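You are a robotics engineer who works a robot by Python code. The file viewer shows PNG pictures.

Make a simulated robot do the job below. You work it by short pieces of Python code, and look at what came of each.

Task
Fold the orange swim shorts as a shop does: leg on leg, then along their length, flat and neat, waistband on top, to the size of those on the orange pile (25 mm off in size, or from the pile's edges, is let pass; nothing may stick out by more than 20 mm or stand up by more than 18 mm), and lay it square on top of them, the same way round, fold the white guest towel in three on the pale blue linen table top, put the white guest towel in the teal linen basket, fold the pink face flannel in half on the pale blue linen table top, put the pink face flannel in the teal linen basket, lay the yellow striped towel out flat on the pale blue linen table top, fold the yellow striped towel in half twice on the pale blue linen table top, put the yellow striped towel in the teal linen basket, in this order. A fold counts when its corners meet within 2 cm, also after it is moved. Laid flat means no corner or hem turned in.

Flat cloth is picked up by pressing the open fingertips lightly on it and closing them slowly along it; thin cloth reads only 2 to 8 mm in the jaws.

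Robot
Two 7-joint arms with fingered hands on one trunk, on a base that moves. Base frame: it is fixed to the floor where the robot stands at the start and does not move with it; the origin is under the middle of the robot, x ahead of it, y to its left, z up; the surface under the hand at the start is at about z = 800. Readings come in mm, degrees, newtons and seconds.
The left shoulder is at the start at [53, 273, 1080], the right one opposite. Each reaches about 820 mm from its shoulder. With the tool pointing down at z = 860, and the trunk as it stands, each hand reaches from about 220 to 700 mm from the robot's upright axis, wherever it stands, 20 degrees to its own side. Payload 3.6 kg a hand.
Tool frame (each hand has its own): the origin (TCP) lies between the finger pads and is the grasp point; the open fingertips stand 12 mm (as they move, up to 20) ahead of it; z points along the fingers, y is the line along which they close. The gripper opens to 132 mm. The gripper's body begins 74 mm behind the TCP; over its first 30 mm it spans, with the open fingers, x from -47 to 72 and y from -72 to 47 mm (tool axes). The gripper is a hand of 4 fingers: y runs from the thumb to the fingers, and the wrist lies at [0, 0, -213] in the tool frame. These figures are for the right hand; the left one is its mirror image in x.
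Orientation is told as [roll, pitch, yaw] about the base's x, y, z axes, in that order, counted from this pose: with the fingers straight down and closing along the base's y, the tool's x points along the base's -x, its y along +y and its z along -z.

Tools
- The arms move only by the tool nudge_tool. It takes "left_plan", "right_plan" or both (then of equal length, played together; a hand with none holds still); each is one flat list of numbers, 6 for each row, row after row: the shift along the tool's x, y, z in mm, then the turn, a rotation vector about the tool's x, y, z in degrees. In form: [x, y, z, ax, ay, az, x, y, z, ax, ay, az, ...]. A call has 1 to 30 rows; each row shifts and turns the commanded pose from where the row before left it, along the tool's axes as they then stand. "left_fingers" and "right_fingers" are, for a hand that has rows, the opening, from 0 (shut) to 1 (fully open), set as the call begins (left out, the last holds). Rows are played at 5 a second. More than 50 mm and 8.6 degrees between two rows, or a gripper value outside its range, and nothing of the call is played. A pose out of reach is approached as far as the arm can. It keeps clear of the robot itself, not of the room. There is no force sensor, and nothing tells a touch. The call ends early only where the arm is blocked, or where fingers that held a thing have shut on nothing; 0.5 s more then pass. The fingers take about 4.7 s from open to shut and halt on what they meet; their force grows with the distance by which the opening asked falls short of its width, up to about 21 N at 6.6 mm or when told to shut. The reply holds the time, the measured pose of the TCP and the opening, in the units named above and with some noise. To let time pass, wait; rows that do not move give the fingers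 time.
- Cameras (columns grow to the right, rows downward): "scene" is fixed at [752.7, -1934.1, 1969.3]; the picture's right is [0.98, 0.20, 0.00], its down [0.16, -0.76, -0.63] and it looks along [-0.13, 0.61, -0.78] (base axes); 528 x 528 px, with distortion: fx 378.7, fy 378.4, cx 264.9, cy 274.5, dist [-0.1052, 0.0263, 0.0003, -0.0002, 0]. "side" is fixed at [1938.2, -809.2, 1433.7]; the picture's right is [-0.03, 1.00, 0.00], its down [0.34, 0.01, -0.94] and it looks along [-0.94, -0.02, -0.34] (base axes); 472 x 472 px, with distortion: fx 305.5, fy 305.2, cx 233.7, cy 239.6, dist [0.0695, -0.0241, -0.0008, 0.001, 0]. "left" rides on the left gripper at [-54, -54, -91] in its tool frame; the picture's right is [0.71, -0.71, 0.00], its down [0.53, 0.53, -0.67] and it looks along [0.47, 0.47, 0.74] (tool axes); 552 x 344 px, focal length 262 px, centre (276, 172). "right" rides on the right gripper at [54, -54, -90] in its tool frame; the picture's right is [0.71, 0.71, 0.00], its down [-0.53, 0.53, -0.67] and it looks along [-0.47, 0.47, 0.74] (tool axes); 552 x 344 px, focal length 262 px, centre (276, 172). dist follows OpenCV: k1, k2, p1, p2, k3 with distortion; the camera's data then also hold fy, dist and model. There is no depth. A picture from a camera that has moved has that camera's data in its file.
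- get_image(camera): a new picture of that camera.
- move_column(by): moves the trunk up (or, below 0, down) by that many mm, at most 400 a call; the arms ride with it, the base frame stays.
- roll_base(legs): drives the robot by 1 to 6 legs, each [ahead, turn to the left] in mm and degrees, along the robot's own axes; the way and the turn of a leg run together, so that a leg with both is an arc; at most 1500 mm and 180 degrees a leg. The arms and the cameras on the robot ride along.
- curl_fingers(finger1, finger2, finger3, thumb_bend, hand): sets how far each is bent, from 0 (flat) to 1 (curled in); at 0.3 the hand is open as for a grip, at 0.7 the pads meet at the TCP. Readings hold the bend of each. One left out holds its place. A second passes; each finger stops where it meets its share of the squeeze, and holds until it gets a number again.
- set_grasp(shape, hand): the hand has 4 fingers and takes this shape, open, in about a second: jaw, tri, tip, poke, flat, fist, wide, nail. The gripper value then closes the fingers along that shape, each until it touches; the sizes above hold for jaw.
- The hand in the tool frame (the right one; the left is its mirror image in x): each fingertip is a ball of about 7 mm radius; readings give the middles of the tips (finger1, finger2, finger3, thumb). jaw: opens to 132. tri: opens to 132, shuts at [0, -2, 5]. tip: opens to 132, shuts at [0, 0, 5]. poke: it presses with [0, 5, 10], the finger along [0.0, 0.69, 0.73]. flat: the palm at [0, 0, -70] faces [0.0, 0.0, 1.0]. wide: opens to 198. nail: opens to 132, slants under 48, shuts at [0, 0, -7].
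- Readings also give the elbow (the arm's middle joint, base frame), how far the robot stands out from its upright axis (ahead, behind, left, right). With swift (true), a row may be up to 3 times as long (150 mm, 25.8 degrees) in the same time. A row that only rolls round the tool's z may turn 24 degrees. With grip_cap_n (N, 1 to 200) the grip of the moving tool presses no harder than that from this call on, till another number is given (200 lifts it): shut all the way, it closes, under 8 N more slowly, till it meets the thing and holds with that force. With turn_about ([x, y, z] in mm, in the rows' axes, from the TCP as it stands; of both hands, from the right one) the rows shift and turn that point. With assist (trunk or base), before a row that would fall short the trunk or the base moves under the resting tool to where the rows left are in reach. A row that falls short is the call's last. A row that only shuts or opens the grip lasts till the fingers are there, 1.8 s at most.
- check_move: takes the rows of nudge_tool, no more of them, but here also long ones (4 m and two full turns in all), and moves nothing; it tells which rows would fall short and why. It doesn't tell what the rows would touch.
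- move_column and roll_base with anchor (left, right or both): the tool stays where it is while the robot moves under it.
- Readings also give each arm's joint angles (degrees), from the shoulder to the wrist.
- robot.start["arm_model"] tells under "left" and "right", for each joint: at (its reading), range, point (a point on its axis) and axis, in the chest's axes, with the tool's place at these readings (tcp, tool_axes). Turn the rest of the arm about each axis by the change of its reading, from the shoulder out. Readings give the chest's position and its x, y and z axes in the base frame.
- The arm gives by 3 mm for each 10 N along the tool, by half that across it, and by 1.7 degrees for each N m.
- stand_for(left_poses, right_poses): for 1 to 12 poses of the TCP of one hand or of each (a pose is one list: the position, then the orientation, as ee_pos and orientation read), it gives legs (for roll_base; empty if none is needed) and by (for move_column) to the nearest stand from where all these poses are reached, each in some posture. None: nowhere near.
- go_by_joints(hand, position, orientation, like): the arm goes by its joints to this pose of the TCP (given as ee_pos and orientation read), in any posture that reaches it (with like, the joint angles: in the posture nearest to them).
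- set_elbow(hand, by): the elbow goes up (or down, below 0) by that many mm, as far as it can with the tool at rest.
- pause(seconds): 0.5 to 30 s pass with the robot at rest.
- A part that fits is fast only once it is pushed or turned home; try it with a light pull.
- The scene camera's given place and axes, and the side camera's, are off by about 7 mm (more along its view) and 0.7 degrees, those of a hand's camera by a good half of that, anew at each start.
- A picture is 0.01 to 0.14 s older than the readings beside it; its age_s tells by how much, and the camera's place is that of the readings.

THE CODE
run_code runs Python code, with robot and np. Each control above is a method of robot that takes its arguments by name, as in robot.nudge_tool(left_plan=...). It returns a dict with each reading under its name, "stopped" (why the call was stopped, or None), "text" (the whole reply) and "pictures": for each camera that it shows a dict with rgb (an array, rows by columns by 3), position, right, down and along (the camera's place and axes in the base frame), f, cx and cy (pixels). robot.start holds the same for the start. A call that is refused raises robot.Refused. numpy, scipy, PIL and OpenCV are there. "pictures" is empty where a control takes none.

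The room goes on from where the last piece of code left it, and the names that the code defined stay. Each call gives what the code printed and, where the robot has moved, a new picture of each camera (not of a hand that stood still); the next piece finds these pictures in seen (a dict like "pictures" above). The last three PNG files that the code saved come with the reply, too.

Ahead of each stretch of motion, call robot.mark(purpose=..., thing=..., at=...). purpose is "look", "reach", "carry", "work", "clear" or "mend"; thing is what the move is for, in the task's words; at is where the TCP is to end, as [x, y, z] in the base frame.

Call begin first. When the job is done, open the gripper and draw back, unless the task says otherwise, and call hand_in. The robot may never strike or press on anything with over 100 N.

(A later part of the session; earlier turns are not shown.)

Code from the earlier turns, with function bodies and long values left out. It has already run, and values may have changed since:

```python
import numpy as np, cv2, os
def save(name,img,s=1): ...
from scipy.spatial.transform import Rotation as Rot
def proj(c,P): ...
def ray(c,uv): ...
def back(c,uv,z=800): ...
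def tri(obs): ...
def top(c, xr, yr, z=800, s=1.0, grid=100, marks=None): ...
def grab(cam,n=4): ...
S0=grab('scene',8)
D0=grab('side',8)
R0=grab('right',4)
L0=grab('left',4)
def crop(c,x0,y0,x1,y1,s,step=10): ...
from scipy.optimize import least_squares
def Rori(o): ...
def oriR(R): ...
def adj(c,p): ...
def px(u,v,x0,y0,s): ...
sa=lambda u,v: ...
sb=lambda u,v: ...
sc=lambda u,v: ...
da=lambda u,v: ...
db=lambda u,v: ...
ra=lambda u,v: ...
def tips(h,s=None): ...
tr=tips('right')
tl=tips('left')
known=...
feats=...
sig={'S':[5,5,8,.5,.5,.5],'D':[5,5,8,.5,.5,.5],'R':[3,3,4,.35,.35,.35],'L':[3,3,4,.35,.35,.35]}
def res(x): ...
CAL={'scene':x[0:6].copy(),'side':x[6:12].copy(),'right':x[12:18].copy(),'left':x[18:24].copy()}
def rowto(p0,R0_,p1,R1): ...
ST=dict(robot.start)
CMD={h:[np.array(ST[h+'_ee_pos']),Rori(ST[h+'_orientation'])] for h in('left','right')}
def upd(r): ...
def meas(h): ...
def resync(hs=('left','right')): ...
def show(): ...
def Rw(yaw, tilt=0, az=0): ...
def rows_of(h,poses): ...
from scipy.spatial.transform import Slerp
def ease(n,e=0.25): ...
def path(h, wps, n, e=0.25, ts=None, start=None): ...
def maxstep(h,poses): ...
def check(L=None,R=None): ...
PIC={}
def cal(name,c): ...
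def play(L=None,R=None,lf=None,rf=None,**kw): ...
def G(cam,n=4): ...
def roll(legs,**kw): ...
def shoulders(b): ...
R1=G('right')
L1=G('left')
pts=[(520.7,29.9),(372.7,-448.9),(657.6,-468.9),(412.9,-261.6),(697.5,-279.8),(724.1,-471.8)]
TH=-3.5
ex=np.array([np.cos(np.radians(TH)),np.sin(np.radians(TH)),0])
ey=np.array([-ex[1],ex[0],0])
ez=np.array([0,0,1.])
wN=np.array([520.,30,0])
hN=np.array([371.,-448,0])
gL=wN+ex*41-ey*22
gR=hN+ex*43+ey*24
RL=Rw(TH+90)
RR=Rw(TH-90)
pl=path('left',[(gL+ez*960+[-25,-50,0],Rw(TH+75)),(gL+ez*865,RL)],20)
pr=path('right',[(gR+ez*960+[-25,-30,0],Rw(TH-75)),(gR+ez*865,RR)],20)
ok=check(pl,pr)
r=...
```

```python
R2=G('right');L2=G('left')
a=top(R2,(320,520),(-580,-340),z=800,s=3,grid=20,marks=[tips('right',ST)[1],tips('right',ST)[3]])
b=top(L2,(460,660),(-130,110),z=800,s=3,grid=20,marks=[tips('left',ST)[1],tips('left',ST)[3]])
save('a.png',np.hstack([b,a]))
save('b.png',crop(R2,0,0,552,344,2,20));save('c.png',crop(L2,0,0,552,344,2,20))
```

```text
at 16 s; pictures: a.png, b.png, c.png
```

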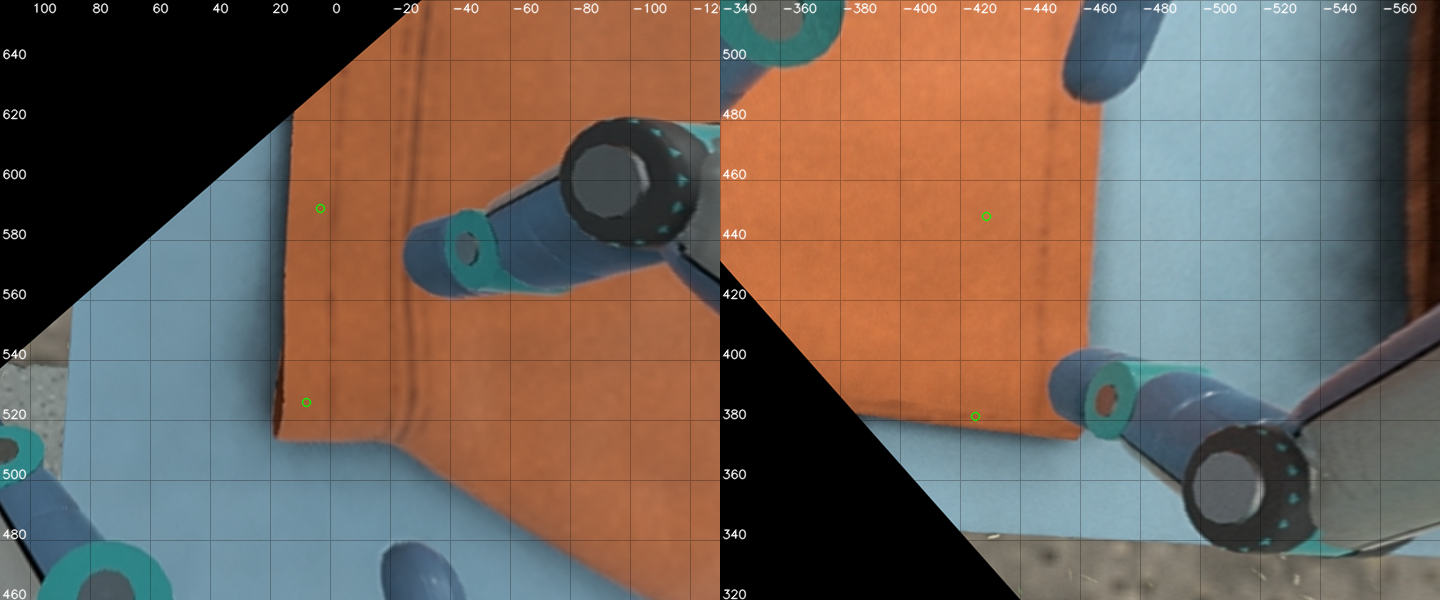

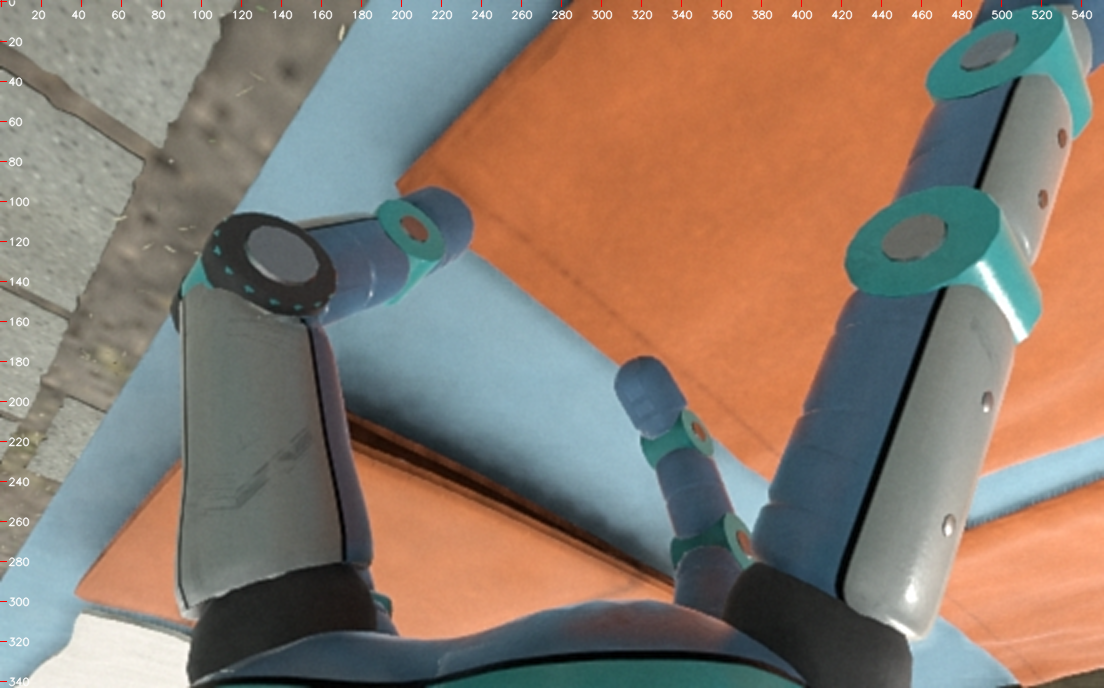

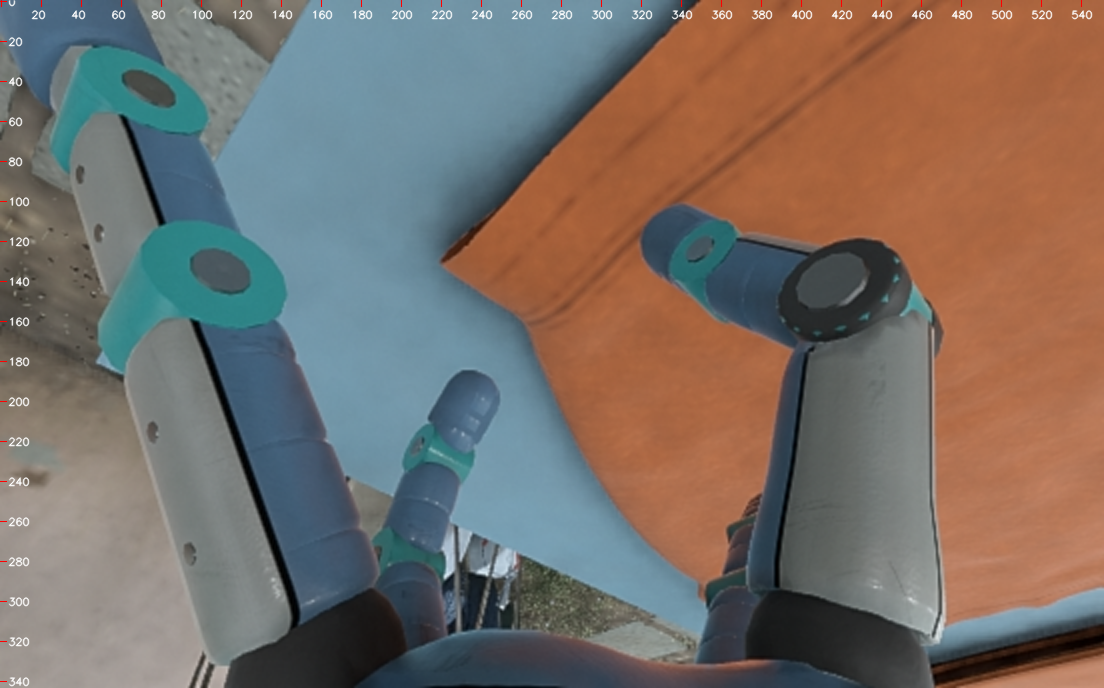

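```python
def tipcrops(c,T,s=6,w=30):
    out=[]
    for P in T:
        uv=proj(c,P);d=(P-c['position'])
        # outline of the ball
        n=d/np.linalg.norm(d);a=np.cross(n,[0,0,1]);a/=np.linalg.norm(a);b=np.cross(n,a)
        o=proj(c,np.array([P+7*(np.cos(t)*a+np.sin(t)*b) for t in np.linspace(0,6.28,40)]))
        x0,y0=int(uv[0])-w,int(uv[1])-w
        M=np.array([[s,0,-(x0-0.5)*s],[0,s,-(y0-0.5)*s]],float)
        im=cv2.warpAffine(c['rgb'],M,(2*w*s,2*w*s),flags=cv2.INTER_CUBIC)
        cv2.polylines(im,[((o-[x0-0.5,y0-0.5])*s).astype(np.int32)],True,(0,255,0),1,cv2.LINE_AA)
        out.append(im)
    return out
raw=lambda c,n:c
R2r=grab('right');L2r=grab('left')
a=np.hstack(tipcrops(R0,tr));b=np.hstack(tipcrops(L0,tl))
c=np.hstack(tipcrops(R2r,tips('right',ST)[[1,3]])+tipcrops(L2r,tips('left',ST)[[1,3]]))
save('a.png',np.vstack([a,b,c]))
for h,c in(('right',R2r),('left',L2r)):
    p,R=meas(h);print(h,R.T@(c['position']-p),np.round(R.T@c['along'],3).tolist())
```

```text
right [ 52.7 -53.9 -89.5] [-0.474, 0.472, 0.744]
left [-54.5 -54.3 -90.4] [0.473, 0.473, 0.744]
at 16 s; pictures: a.png
```

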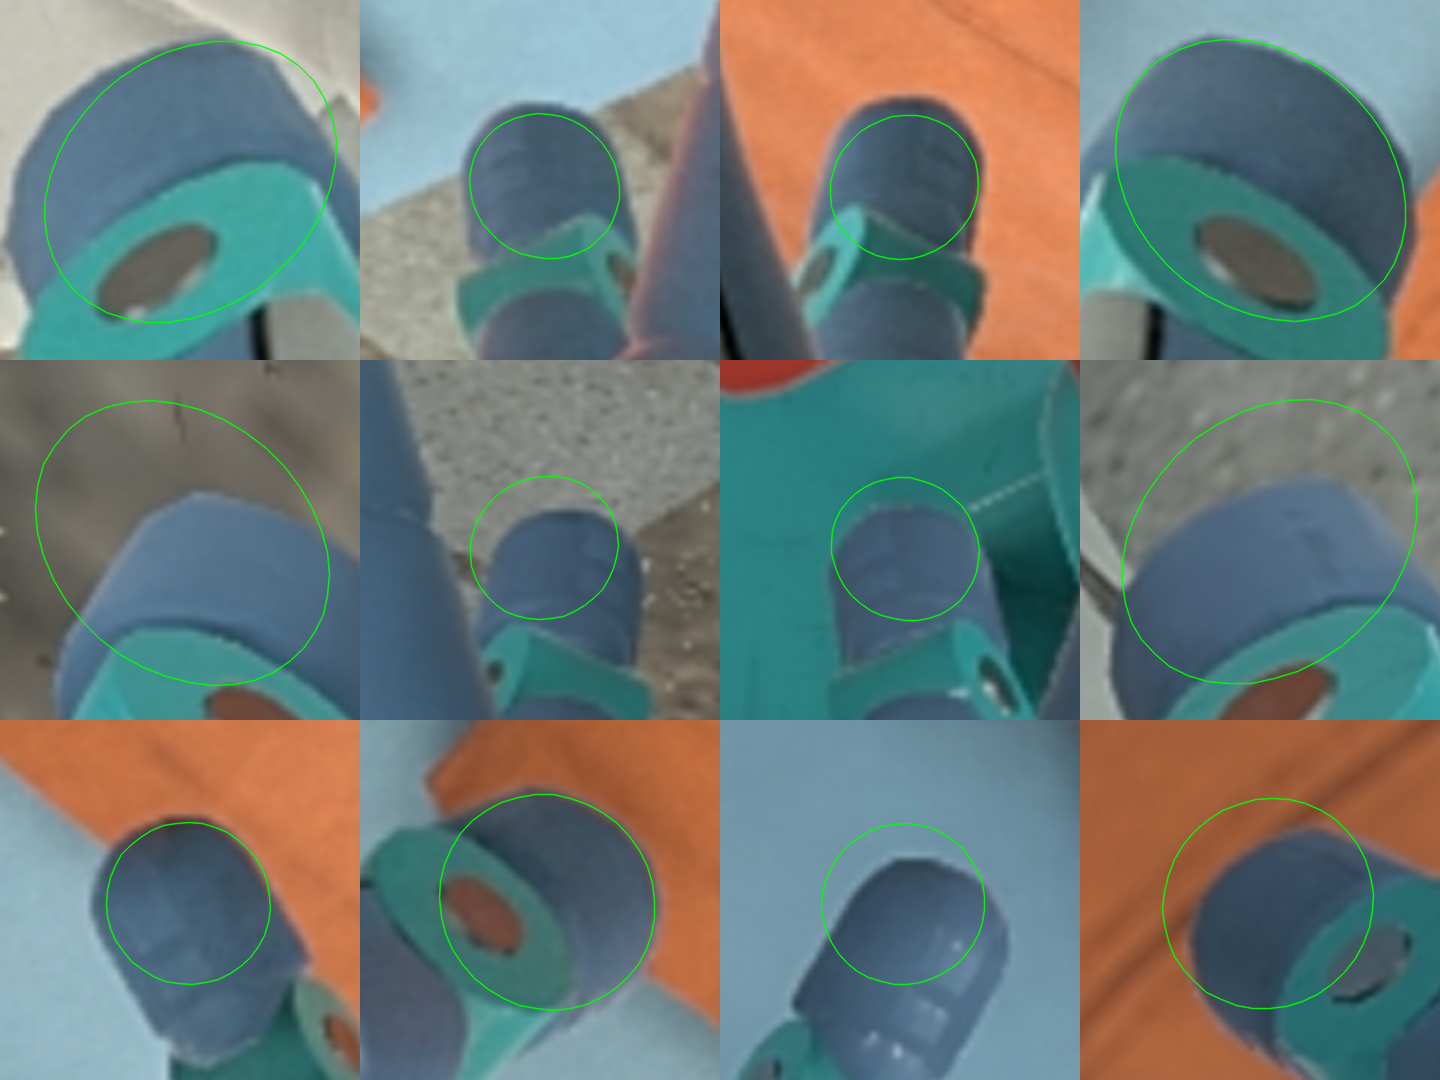

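```python
def unadj(c,p):
    c=dict(c);A2=np.stack([c['right'],c['down'],c['along']],1)
    A=A2@Rot.from_rotvec(np.radians(p[3:6])).as_matrix().T
    c['position']=np.asarray(c['position'])-A@p[:3];c['right'],c['down'],c['along']=A.T;return c
R1r=unadj(R1,CAL['right']);L1r=unadj(L1,CAL['left'])
t2r=tips('right',ST);t2l=tips('left',ST)
tipobs=[('right',R0,tr[0],(-.5,-.5),3),('right',R0,tr[1],(0,-1),1),('right',R0,tr[2],(0,-2),1),('right',R0,tr[3],(0,0),3),('right',R2r,t2r[1],(-1.3,0),1),('right',R2r,t2r[3],(-.5,-.5),1.5),
('left',L0,tl[0],(5,14),3),('left',L0,tl[1],(3.2,6.3),1),('left',L0,tl[2],(1,5.5),1),('left',L0,tl[3],(2,12),3),('left',L2r,t2l[1],(3,6.7),1),('left',L2r,t2l[3],(5.3,5.7),1.5)]
r2=lambda u,v:px(u,v,0,0,2)
F={k:(v[0],dict(v[1])) for k,v in feats.items()}
F['hNo'][1].update(R1=ra(914,421),R2=r2(397,188));F['hNi'][1].update(R1=ra(653,634));F['crotch'][1].update(R1=ra(803,742))
F['notchN'][1].update(R1=ra(1064,588));F['pileFL'][1].update(R1=ra(547,592));F['pileNL'][1].update(R1=ra(780,346))
F['wN'][1].update(L2=r2(441,263))
F['wNseam']=(6,{'S':sa(567,149),'R':ra(976,607),'L2':r2(527,324),'D':da(985,651)})
for k in('wN','wF','crotch','seam','hNo','hNi','hFi','hFo','notchN'):F[k]=(6,F[k][1])
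VIEW={'S':('scene',S0),'D':('side',D0),'R':('right',R0),'L':('left',L0),'R1':('right',R1r),'R2':('right',R2r),'L2':('left',L2r)}
cn=['scene','side','right','left'];hv=['R','L','R1','R2','L2'];nm=list(F)
def unpack(x):
    C={k:x[6*i:6*i+6] for i,k in enumerate(cn)};zt=x[24];off={k:x[25+3*i:28+3*i] for i,k in enumerate(hv)};od=x[40:43];P=x[43:].reshape(-1,3)
    return C,zt,off,od,P
def res2(x):
    C,zt,off,od,P=unpack(x);r=[]
    for k,s in zip(cn,'SDRL'):r+=list(C[k]/sig[s])
    r.append((zt-800)/5);r+=list(od/[3,3,.2])
    for k in hv:r+=list(off[k]/2)
    cams={}
    for k,(n,c) in VIEW.items():
        c=adj(c,C[n])
        if k in hv:c['position']=c['position']+off[k]
        if k in('R1','R2','L2'):
            Q=Rot.from_euler('z',od[2],degrees=True).as_matrix();b=np.array([-50,-228,0])
            c['position']=Q@(c['position']-b)+b+[od[0],od[1],0]
            for a in('right','down','along'):c[a]=Q@c[a]
        cams[k]=c
    for i,(k,Pk,uv) in enumerate(known):r+=list((proj(cams[k],Pk+off['R' if i%8<4 else 'L'])-uv)/0.7)
    for n,c,Pk,d,s in tipobs:r+=list((proj(adj(c,C[n]),Pk)-proj(c,Pk)-d)/s)
    for j,n in enumerate(nm):
        dz,ob=F[n]
        if dz is not None:r.append((P[j,2]-zt-dz)/2)
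        for k,uv in ob.items():r+=list((proj(cams[k],P[j])-uv)/(0.5 if k in 'SD' else 1))
    return np.array(r)
x0=np.r_[np.zeros(24),798,np.zeros(18),np.concatenate([tri([(VIEW[k][1],uv) for k,uv in F[n][1].items()])[0] for n in nm])]
so=least_squares(res2,x0,loss='soft_l1');C,zt,off,od,P=unpack(so.x)
print({k:np.round(v,2).tolist() for k,v in C.items()},zt,off,od,np.sqrt(np.mean(so.fun**2)))
PT=dict(zip(nm,P))
for k in PT:print(k,PT[k])
CAL.update({k:v.copy() for k,v in C.items()})
R2=cal('right',R2r);L2=cal('left',L2r);S=cal('scene',S0);D=cal('side',D0)
print(back(R2,[r2(397,188)],zt+6),back(L2,[r2(441,263)],zt+6))
```

```text
{'scene': [-0.07, 1.06, 1.9, -0.46, 0.58, -0.14], 'side': [0.28, 1.69, 0.39, -0.36, 0.13, -0.11], 'right': [0.99, 0.14, -0.71, -0.12, -0.33, -0.09], 'left': [-1.69, -3.48, -0.87, 0.01, 0.12, 0.13]} 796.9358931846784 {'R': array([ 1. , -0. ,  0.6]), 'L': array([-2.3, -0.4,  0.5]), 'R1': array([ 1.9, -0.4,  0.3]), 'R2': array([-1.9,  2.6, -1.1]), 'L2': array([ 0.6, -0.8,  0.5])} [ 1.4  1.1 -0. ] 0.8543773691604921
tabNL [375.4 100.9 796.2]
tabNR [  273.2 -1496.5   796.4]
wN [521.8  23.6 805.1]
wF [913.6   4.2 806.7]
crotch [ 698.2 -281.1  800. ]
seam [716.5 -32.2 804. ]
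hNo [ 374.5 -451.9  803.5]
hNi [ 655.4 -467.7  799.1]
hFi [ 724.3 -472.1  799.5]
hFo [1007.  -488.9  803.3]
notchN [ 413.8 -262.7  801.9]
pileFL [ 634.2 -557.5  817.8]
pileNL [ 373.3 -549.   822.8]
pk1 [  362.1 -1212.5   800. ]
pk2 [  332.8 -1469.9   799.6]
pk3 [  595.1 -1500.6   798.7]
pk4 [  623.5 -1242.4   799.5]
wh1 [ 360.9 -901.8  799.2]
wh2 [  348.5 -1182.4   799.6]
boardR [  990.3 -1539.7   926.5]
wNseam [517.6 -17.4 801.8]
[ 375.3 -456.5  802.9] [518.5  23.  802.9]
at 16 s; pictures: none, as the robot has not moved
```

```python
gL=np.array([558.,0,0]);gR=np.array([417.,-434,0])
play(path('left',[(gL+ez*830,RL),(gL+ez*811,RL)],7,ts=[1,2]),path('right',[(gR+ez*830,RR),(gR+ez*811,RR)],7,ts=[1,2]))
show()
def ft():
    for h in('left','right'):print(h,ST[h+'_fingertips'],ST[h+'_bend'],'tip z',tips(h,ST)[:,2]-7)
ft()
```

```text
left [556.9, -0.0, 811.4] [-0.1, 0.3, 86.2] err [-1.1 -0.   0.4] w 53.0 q [102.4, 49.0, -115.2, 69.9, -60.1, 63.5, 31.6] elb [326.0, 134.1, 1134.9]
right [416.9, -433.9, 813.0] [0.4, 0.0, -93.5] err [-0.1  0.1  2. ] w 54.5 q [119.1, 39.7, -127.7, 96.4, 122.9, -47.1, 53.8] elb [253.1, -589.1, 1206.0]
t 17.8 base [-49.9, -227.8, -5.5] chest [-32.4, -230.1, 1053.4] [-326.0, 350.0]
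left [[-94.4, -0.3, -7.8], [-0.2, 32.4, 4.7], [91.9, 0.2, -6.1], [0.2, -32.4, 5.0]] [0.07, 0.54, 0.09, 0.54] tip z [811.7 799.6 811.  799.5]
right [[95.0, -0.5, -8.2], [0.3, 31.7, 4.3], [-95.8, 0.5, -10.2], [-0.7, -33.5, 4.3]] [0.06, 0.55, 0.06, 0.53] tip z [814.2 801.9 816.2 801.5]
at 18 s; pictures: scene, right, left, side
```

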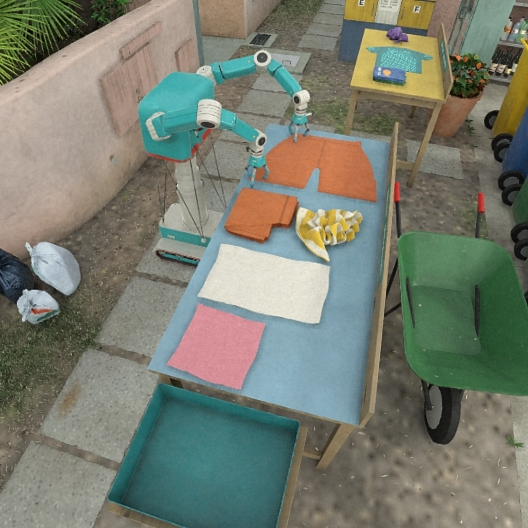

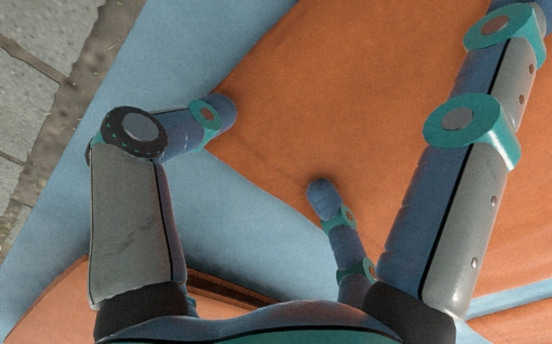

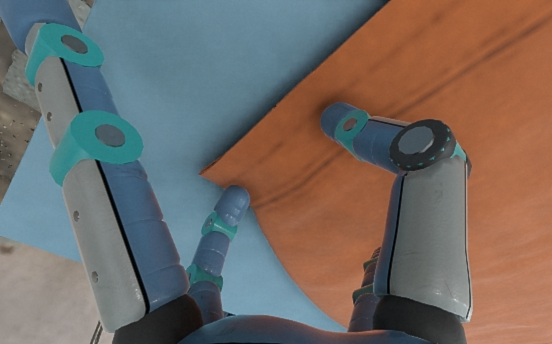

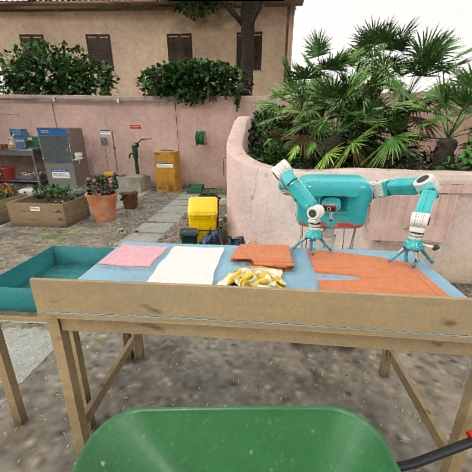

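```python
play([(gL+ez*808,RL)],None);show();ft()
def pinchrows(h,d,n=10,extra=2,dz=0):
    p,R=CMD[h];return [(p+np.asarray(d)*min(1,(i+1)/n)+ez*dz*min(1,(i+1)/n),R) for i in range(n+extra)]
play(pinchrows('left',ex*22),pinchrows('right',ex*22),lf=0,rf=0);show();ft()
```

```text
left [557.2, -0.1, 810.5] [-0.1, 0.3, 86.2] err [-0.8 -0.1  2.5] w 52.7 q [102.2, 48.8, -115.2, 69.5, -60.1, 63.4, 31.5] elb [325.9, 133.2, 1134.0]
right [416.1, -433.9, 813.8] [0.4, 0.0, -93.5] err [-0.9  0.1  2.8] w 50.8 q [119.1, 39.7, -127.7, 96.4, 122.9, -47.2, 53.8] elb [253.1, -589.1, 1206.0]
t 18.5 base [-49.9, -227.8, -5.5] chest [-33.0, -230.3, 1053.4] [-326.0, 350.0]
left [[-94.4, -0.3, -7.8], [-0.2, 32.4, 4.7], [91.9, 0.2, -6.1], [0.2, -32.4, 5.0]] [0.07, 0.54, 0.09, 0.54] tip z [810.8 798.7 810.1 798.6]
right [[95.0, -0.5, -8.2], [-0.2, 32.2, 4.7], [-95.8, 0.5, -10.2], [0.1, -32.8, 6.1]] [0.06, 0.55, 0.06, 0.55] tip z [815.  802.3 817.  800.5]
left [578.2, -2.0, 811.6] [0.0, 0.3, 86.2] err [-1.8 -0.7  3.6] w 0.0 q [100.3, 45.2, -113.6, 60.8, -58.5, 66.4, 27.2] elb [334.1, 118.1, 1121.0]
right [437.7, -434.2, 814.3] [0.2, 0.0, -93.5] err [-1.3  1.1  3.3] w 0.0 q [116.7, 38.7, -125.6, 90.3, 124.3, -50.4, 50.1] elb [259.2, -586.9, 1193.0]
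t 21.4 base [-49.9, -227.8, -5.5] chest [-33.1, -230.3, 1053.3] [-326.0, 350.0]
left [[-84.9, -0.9, -1.0], [0.4, 12.1, 6.5], [87.7, 0.0, -1.7], [0.1, -3.7, 4.8]] [0.17, 0.67, 0.15, 0.7] tip z [805.2 798.1 806.8 799.8]
right [[85.0, 0.0, 0.2], [0.4, 9.0, 5.1], [-88.8, 0.1, -3.2], [-0.6, -4.4, 6.6]] [0.17, 0.68, 0.14, 0.7] tip z [807.1 802.2 810.5 800.7]
at 21 s; pictures: scene, right, left, side
```

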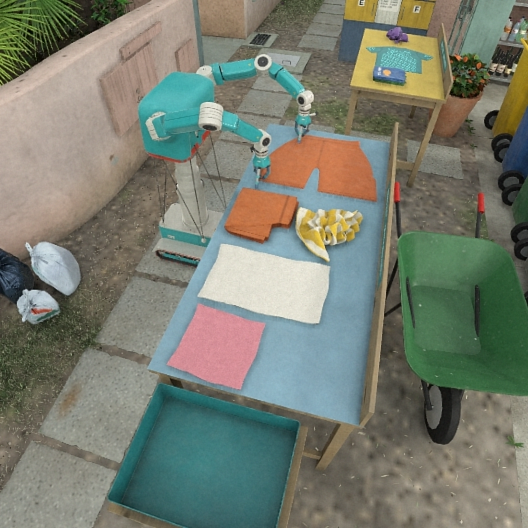

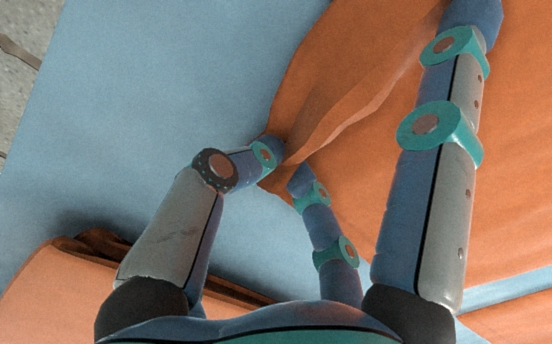

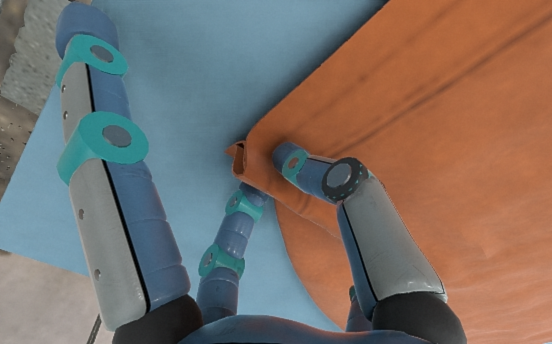

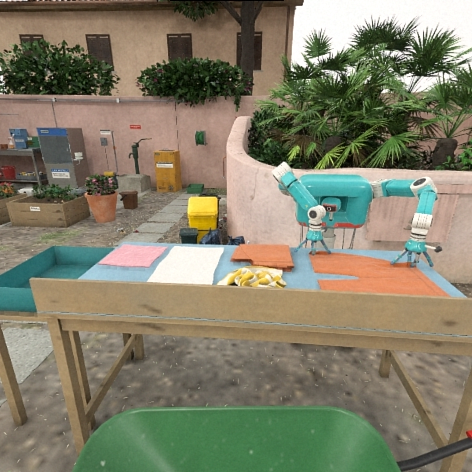

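```python
save('a.png',np.hstack([crop(PIC['left'],180,90,380,270,4,20),crop(PIC['right'],180,90,380,270,4,20)]))
robot.mark(purpose='work',thing='orange swim shorts',at=[690,-450,820])
GL0,GR0=CMD['left'][0].copy(),CMD['right'][0].copy()
play(path('left',[(GL0+ez*55,RL)],6),path('right',[(GR0+ez*55-ex*3,RR)],6));show();ft()
save('b.png',crop(G('scene'),210,80,400,230,6))
```

```text
Traceback (most recent call last):
  File "code17", line 2, in <module>
    save('a.png',np.hstack([crop(PIC['left'],180,90,380,270,4,20),crop(PIC['right'],180,90,380,270,4,20)]))
                                 ~~~^^^^^^^^
KeyError: 'left'
at 21 s; pictures: none, as the robot has not moved
```

```python
def both(name,box=(150,70,400,290),s=3):
    save(name,np.hstack([crop(G('left',2),*box,s,20),crop(G('right',2),*box,s,20)]))
both('a.png')
robot.mark(purpose='work',thing='orange swim shorts',at=[690,-450,820])
GL0,GR0=CMD['left'][0].copy(),CMD['right'][0].copy()
play(path('left',[(GL0+ez*55,RL)],6),path('right',[(GR0+ez*55-ex*3,RR)],6));show();ft()
save('b.png',crop(G('scene'),210,80,400,230,6));both('c.png')
```

```text
left [578.6, -0.8, 862.6] [0.0, 0.2, 86.3] err [-1.4  0.5 -0.4] w 0.0 q [104.9, 47.6, -112.5, 61.9, -57.8, 71.5, 27.3] elb [325.9, 121.9, 1148.0]
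right [435.0, -434.7, 865.9] [0.0, -0.1, -93.5] err [-1.   0.5 -0.1] w 0.0 q [121.8, 42.0, -124.0, 91.8, 127.2, -55.9, 48.8] elb [242.1, -595.1, 1221.9]
t 23.1 base [-49.9, -227.8, -5.5] chest [-32.0, -230.0, 1053.7] [-326.0, 350.0]
left [[-75.6, -0.1, 3.9], [-0.5, 11.2, 5.9], [84.9, -0.6, 0.4], [-0.6, -3.8, 6.0]] [0.27, 0.67, 0.17, 0.7] tip z [851.4 849.7 855.5 849.6]
right [[84.7, 0.2, 0.1], [0.0, 9.6, 6.1], [-74.9, 0.0, 4.5], [-0.6, -4.4, 6.6]] [0.17, 0.68, 0.27, 0.7] tip z [858.7 852.8 854.5 852.3]
at 24 s; pictures: scene, right, left, side, a.png, b.png, c.png
```

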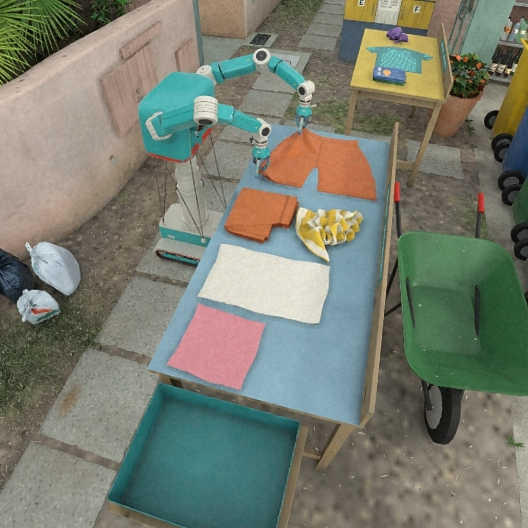

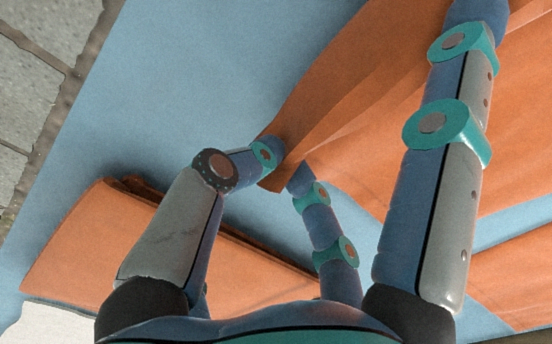

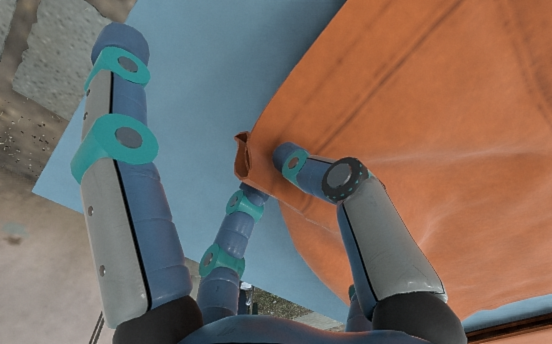

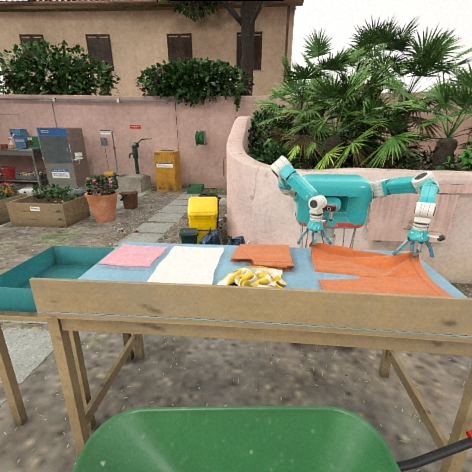

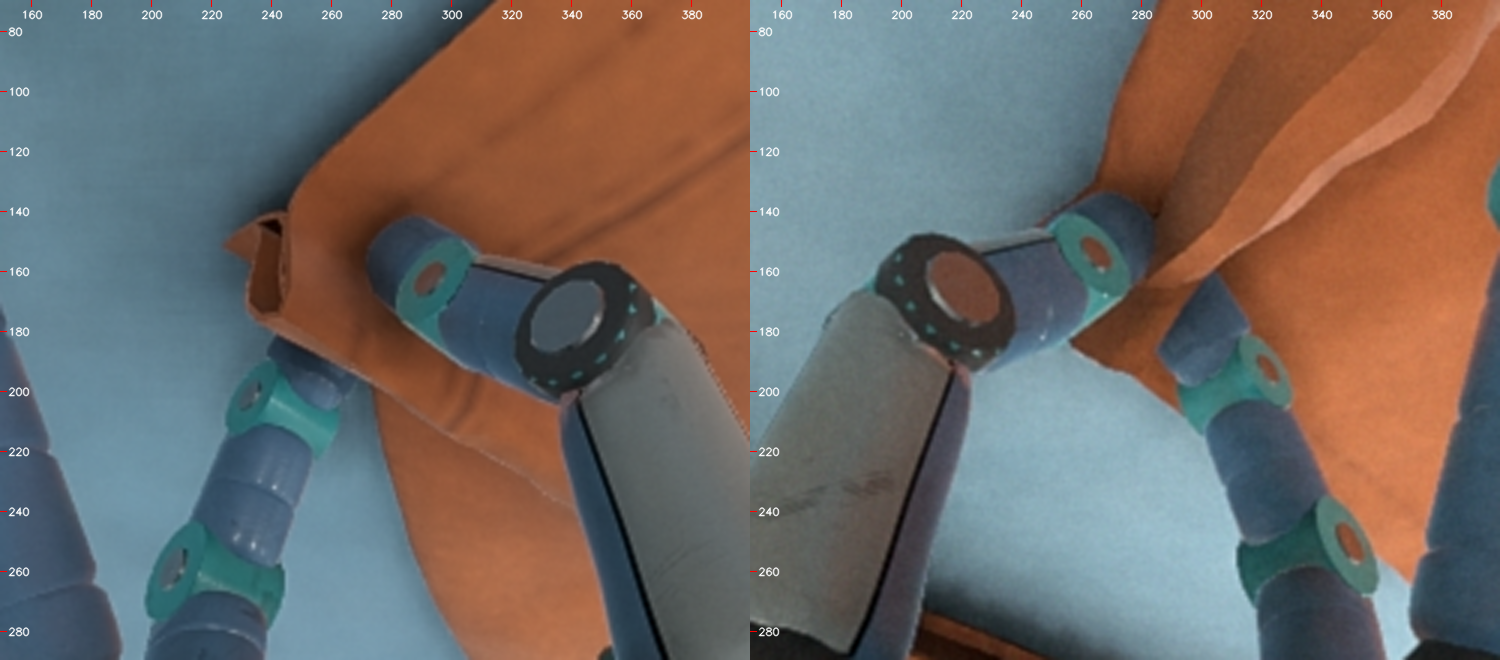

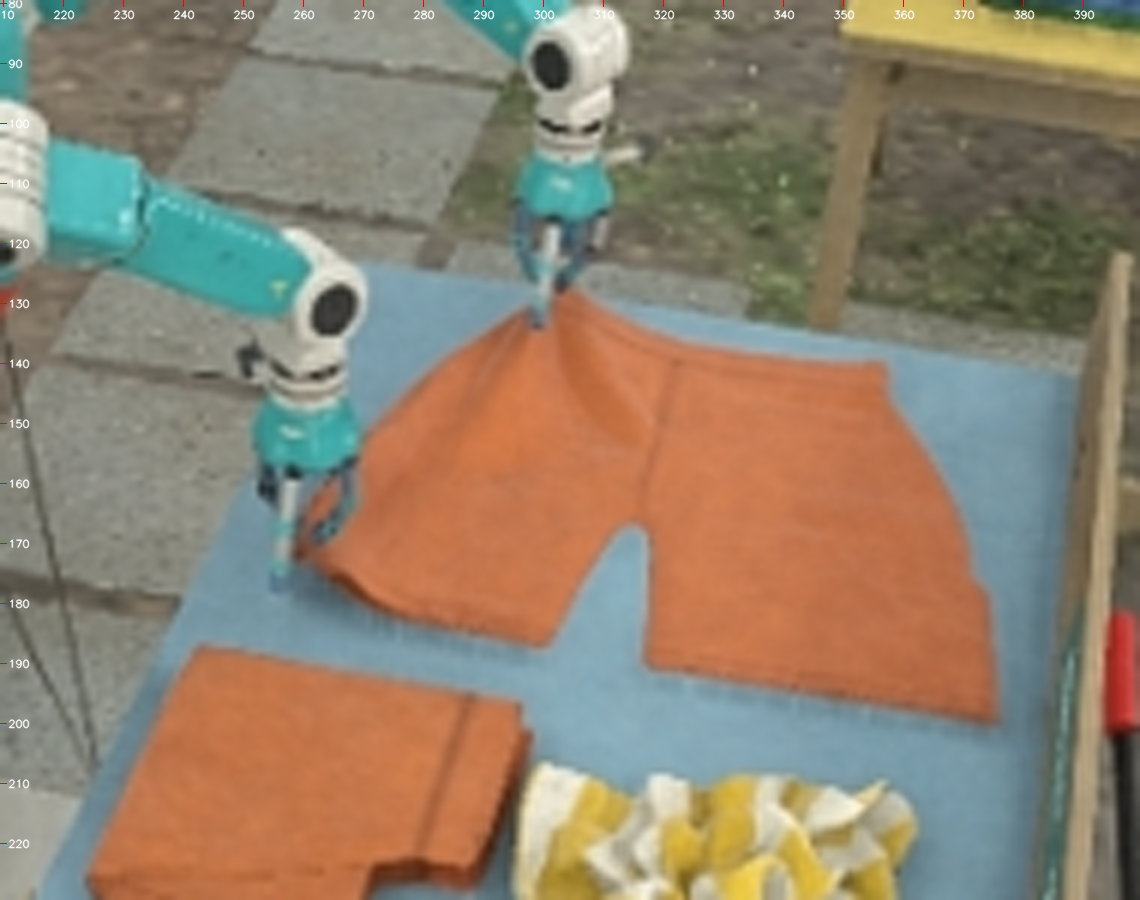

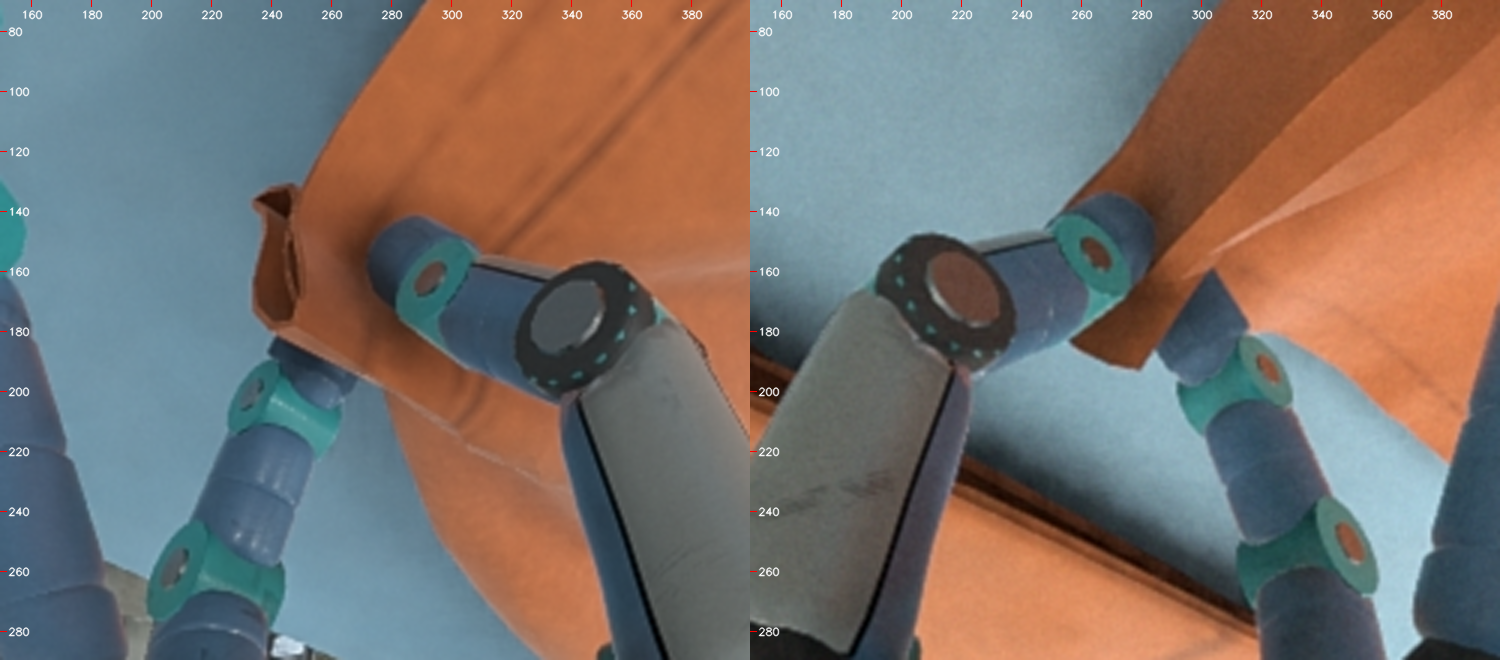

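```python
pl=path('left',[(CMD['left'][0]-ex*245-ez*5,RL)],16);pr=path('right',[(CMD['right'][0]-ex*243+ez*8,RR)],16)
if check(pl,pr):
    play(pl,pr);show();ft()
    Sx=G('scene');save('a.png',top(Sx,(150,1050),(-650,150),z=803,s=1.2));save('b.png',crop(Sx,190,80,380,230,6))
```

```text
left n 16 max step (np.float64(17.8), np.float64(0.0))
right n 16 max step (np.float64(17.7), np.float64(0.0))
right hand would fall short: row 16 (row 16: joint 3, 4 at its end (1 is at the shoulder); short by 7.0 mm and 0.0 degrees; the last pose is in reach with the trunk moved by 50.0 mm; with assist the robot looks for a place from which the rows are in reach)
left fingertips at the last pose, as now bent (base frame): [[339.0, 89.0, 853.0], [324.0, 15.0, 851.0], [329.0, -71.0, 857.0], [339.0, 14.0, 851.0]]
right fingertips at the last pose, as now bent (base frame): [[197.0, -335.0, 873.0], [202.0, -421.0, 867.0], [187.0, -495.0, 870.0], [188.0, -420.0, 867.0]]
at 24 s; pictures: scene, side
```

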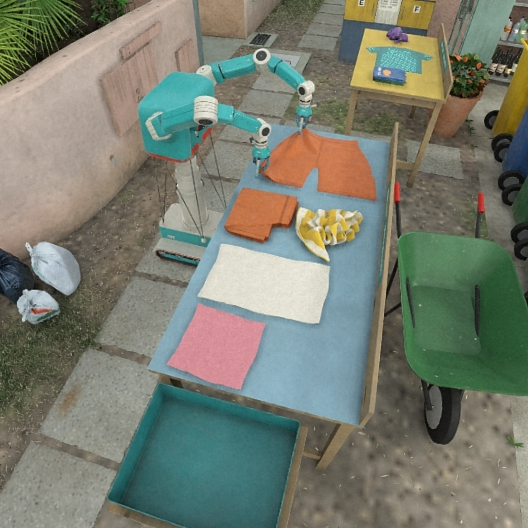

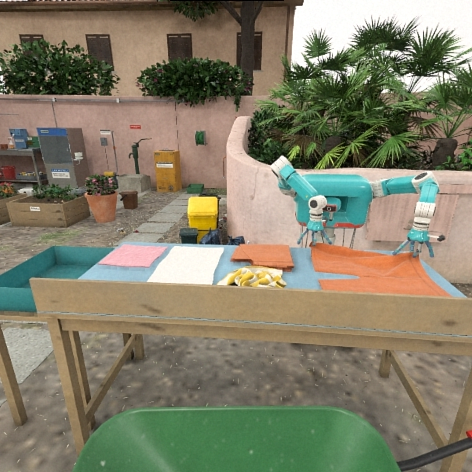

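```python
pl=path('left',[(CMD['left'][0]-ex*232+ez*5,RL)],15);pr=path('right',[(CMD['right'][0]-ex*226+ez*25,RR)],15)
if check(pl,pr):
    play(pl,pr);show();ft()
    Sx=G('scene');save('a.png',top(Sx,(150,1050),(-650,150),z=803,s=1.2));save('b.png',crop(Sx,190,80,380,230,6))
```

```text
left n 15 max step (np.float64(18.0), np.float64(0.0))
right n 15 max step (np.float64(17.6), np.float64(0.0))
every row is in reach
left 
left [346.8, 13.2, 868.0] [0.1, 0.1, 86.4] err [-1.6  0.4  0. ] w 0.0 q [121.9, 75.5, -122.5, 128.2, -75.9, 59.1, 65.0] elb [229.1, 237.0, 1219.1]
right [209.5, -420.9, 890.7] [0.1, 0.1, -93.4] err [-0.9  0.5 -0.3] w 0.0 q [143.4, 51.7, -128.2, 142.8, 112.7, -40.3, 87.1] elb [159.0, -611.9, 1312.1]
t 27.0 base [-49.9, -227.8, -5.5] chest [-32.3, -229.9, 1054.4] [-326.0, 350.0]
left [[-75.6, -0.1, 3.9], [-0.5, 11.2, 5.9], [84.9, -0.6, 0.4], [-0.6, -3.8, 6.0]] [0.27, 0.67, 0.17, 0.7] tip z [857.  855.1 860.7 855. ]
right [[84.7, 0.2, 0.1], [0.0, 9.6, 6.1], [-74.9, 0.0, 4.5], [-0.6, -4.4, 6.6]] [0.17, 0.68, 0.27, 0.7] tip z [883.7 877.6 879.1 877.1]
at 27 s; pictures: scene, right, left, side, a.png, b.png
```

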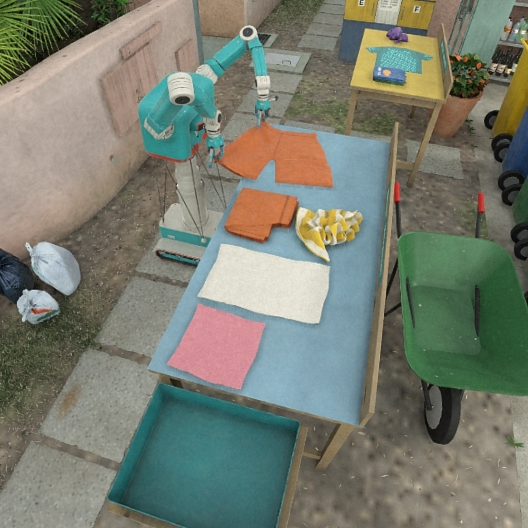

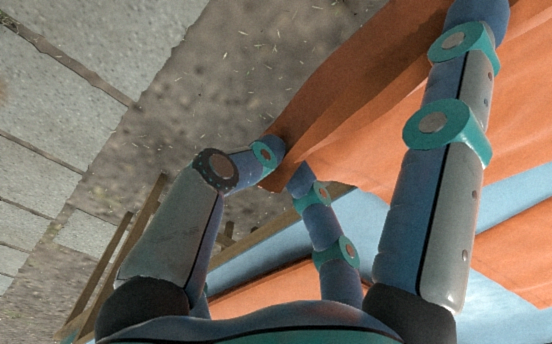

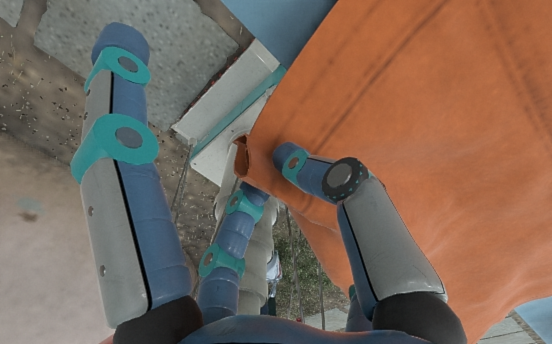

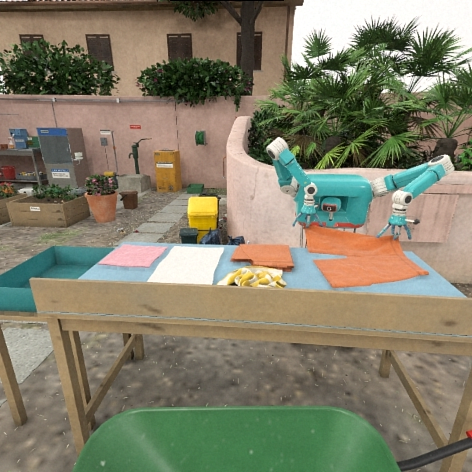

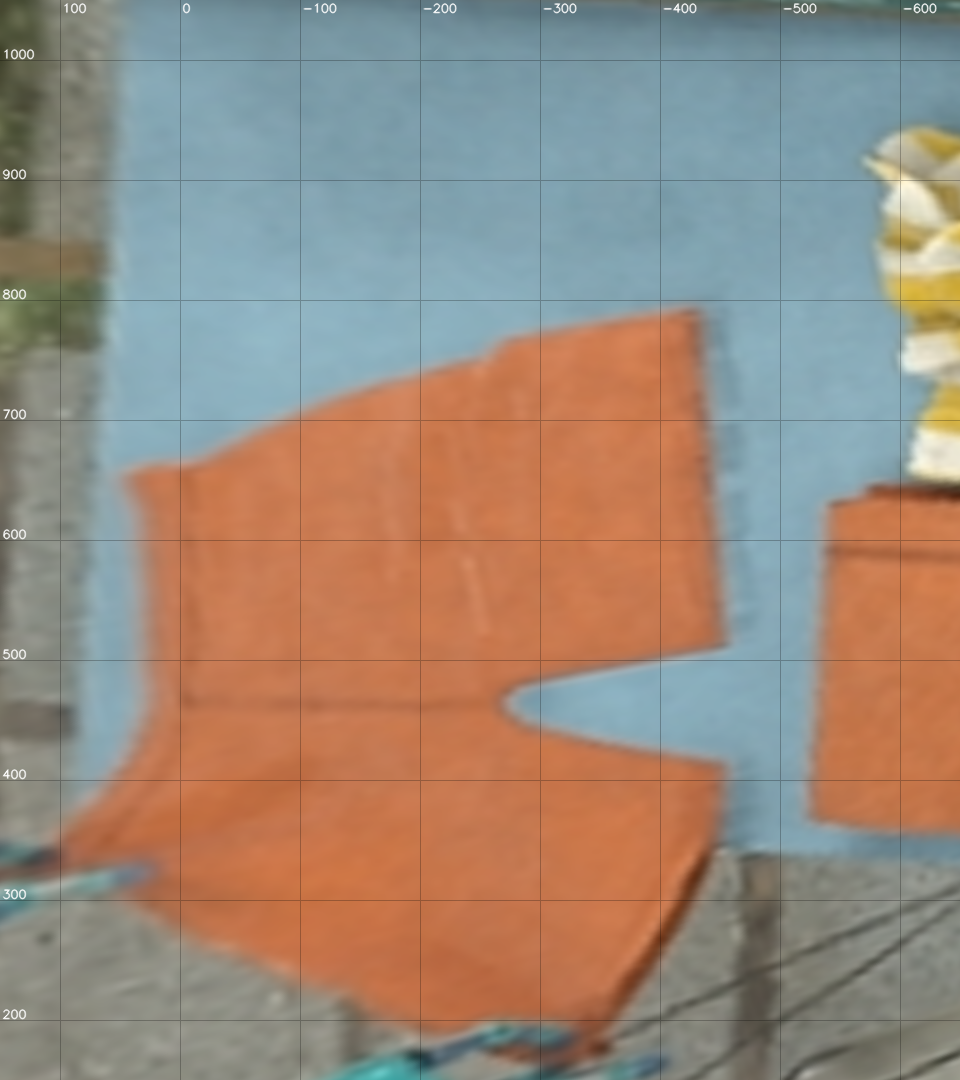

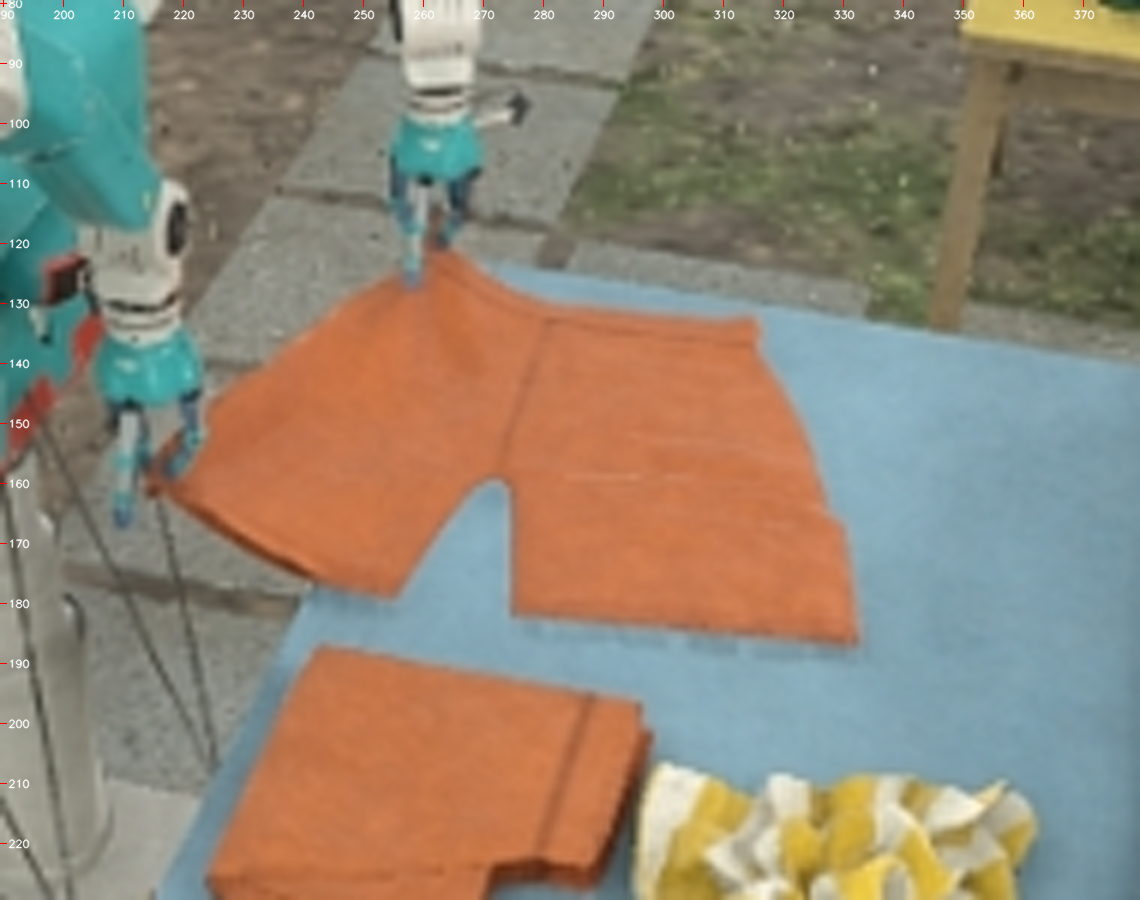

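```python
def arc(h,cx,z0,r0,r1,ph0,ph1,y1,n,R1=None,e=0.25):
    p,R=CMD[h];out=[];sl=Slerp([0,1],Rot.from_matrix([R,R if R1 is None else R1]))
    for u in np.clip(ease(n,e),0,1):
        ph=np.radians(ph0+(ph1-ph0)*u);r=r0+(r1-r0)*u
        out.append((np.array([cx-r*np.cos(ph),p[1]+(y1-p[1])*u,z0+r*np.sin(ph)]),sl(u).as_matrix()))
    return out
def polar(h,cx,z0):
    d=CMD[h][0]-[cx,0,z0];return np.hypot(d[0],d[2]),np.degrees(np.arctan2(d[2],-d[0]))
rl,al=polar('left',465,810);rr,ar=polar('right',465,810)
pl=arc('left',465,810,rl,120,al,105,18,17,Rw(90));pr=arc('right',465,810,rr,236,ar,102,-417,17,Rw(-90))
if check(pl,pr):
    play(pl,pr);show()
    r=roll([[160,12]],anchor='both');show();print(r['text'][:200])
    Sx=G('scene');save('a.png',top(Sx,(150,1050),(-650,150),z=803,s=1.2));save('b.png',crop(Sx,190,60,380,230,6));save('c.png',crop(G('side'),270,170,450,310,6))
```

```text
left n 17 max step (np.float64(12.1), np.float64(0.2))
right n 17 max step (np.float64(26.5), np.float64(0.2))
every row is in reach
left 
left [494.9, 18.4, 925.8] [-0.3, 0.1, 89.8] err [-1.2  0.4 -0.1] w 0.0 q [117.6, 64.2, -115.3, 90.6, -60.7, 71.2, 42.5] elb [271.0, 189.2, 1213.0]
right [512.9, -416.8, 1040.1] [0.0, 0.0, -89.9] err [-1.2  0.2 -0.7] w 0.0 q [124.7, 32.6, -112.2, 50.9, 135.0, -89.2, 28.7] elb [249.9, -537.0, 1233.0]
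t 31.4 base [-49.9, -227.8, -5.5] chest [-32.2, -230.1, 1054.3] [-326.0, 350.0]
left [492.0, 17.4, 925.4] [-0.1, 0.4, 89.7] err [0. 0. 0.] w 0.0 q [130.2, 67.2, -114.6, 124.4, -64.3, 64.1, 61.5] elb [303.0, 236.0, 1258.2]
right [509.8, -416.4, 1039.4] [0.1, 0.0, -90.1] err [0. 0. 0.] w 0.0 q [153.3, 72.6, -122.6, 121.5, 133.1, -75.5, 63.9] elb [324.0, -666.0, 1309.0]
t 35.8 base [109.0, -235.9, 6.2] chest [157.1, -227.9, 1051.0] [-326.0, 350.0]
t: 35.8
left_ee_pos: [492.0, 17.4, 925.4]
left_orientation: [-0.1, 0.4, 89.7]
left_gripper_width: 0.0
left_shape: tip
left_bend: [0.27, 0.67, 0.17, 0.7]
left_fingertips: [[-75.6, -0.1, 3.9], [-0.5, 11
at 38 s; pictures: scene, right, left, side, a.png, b.png, c.png
```

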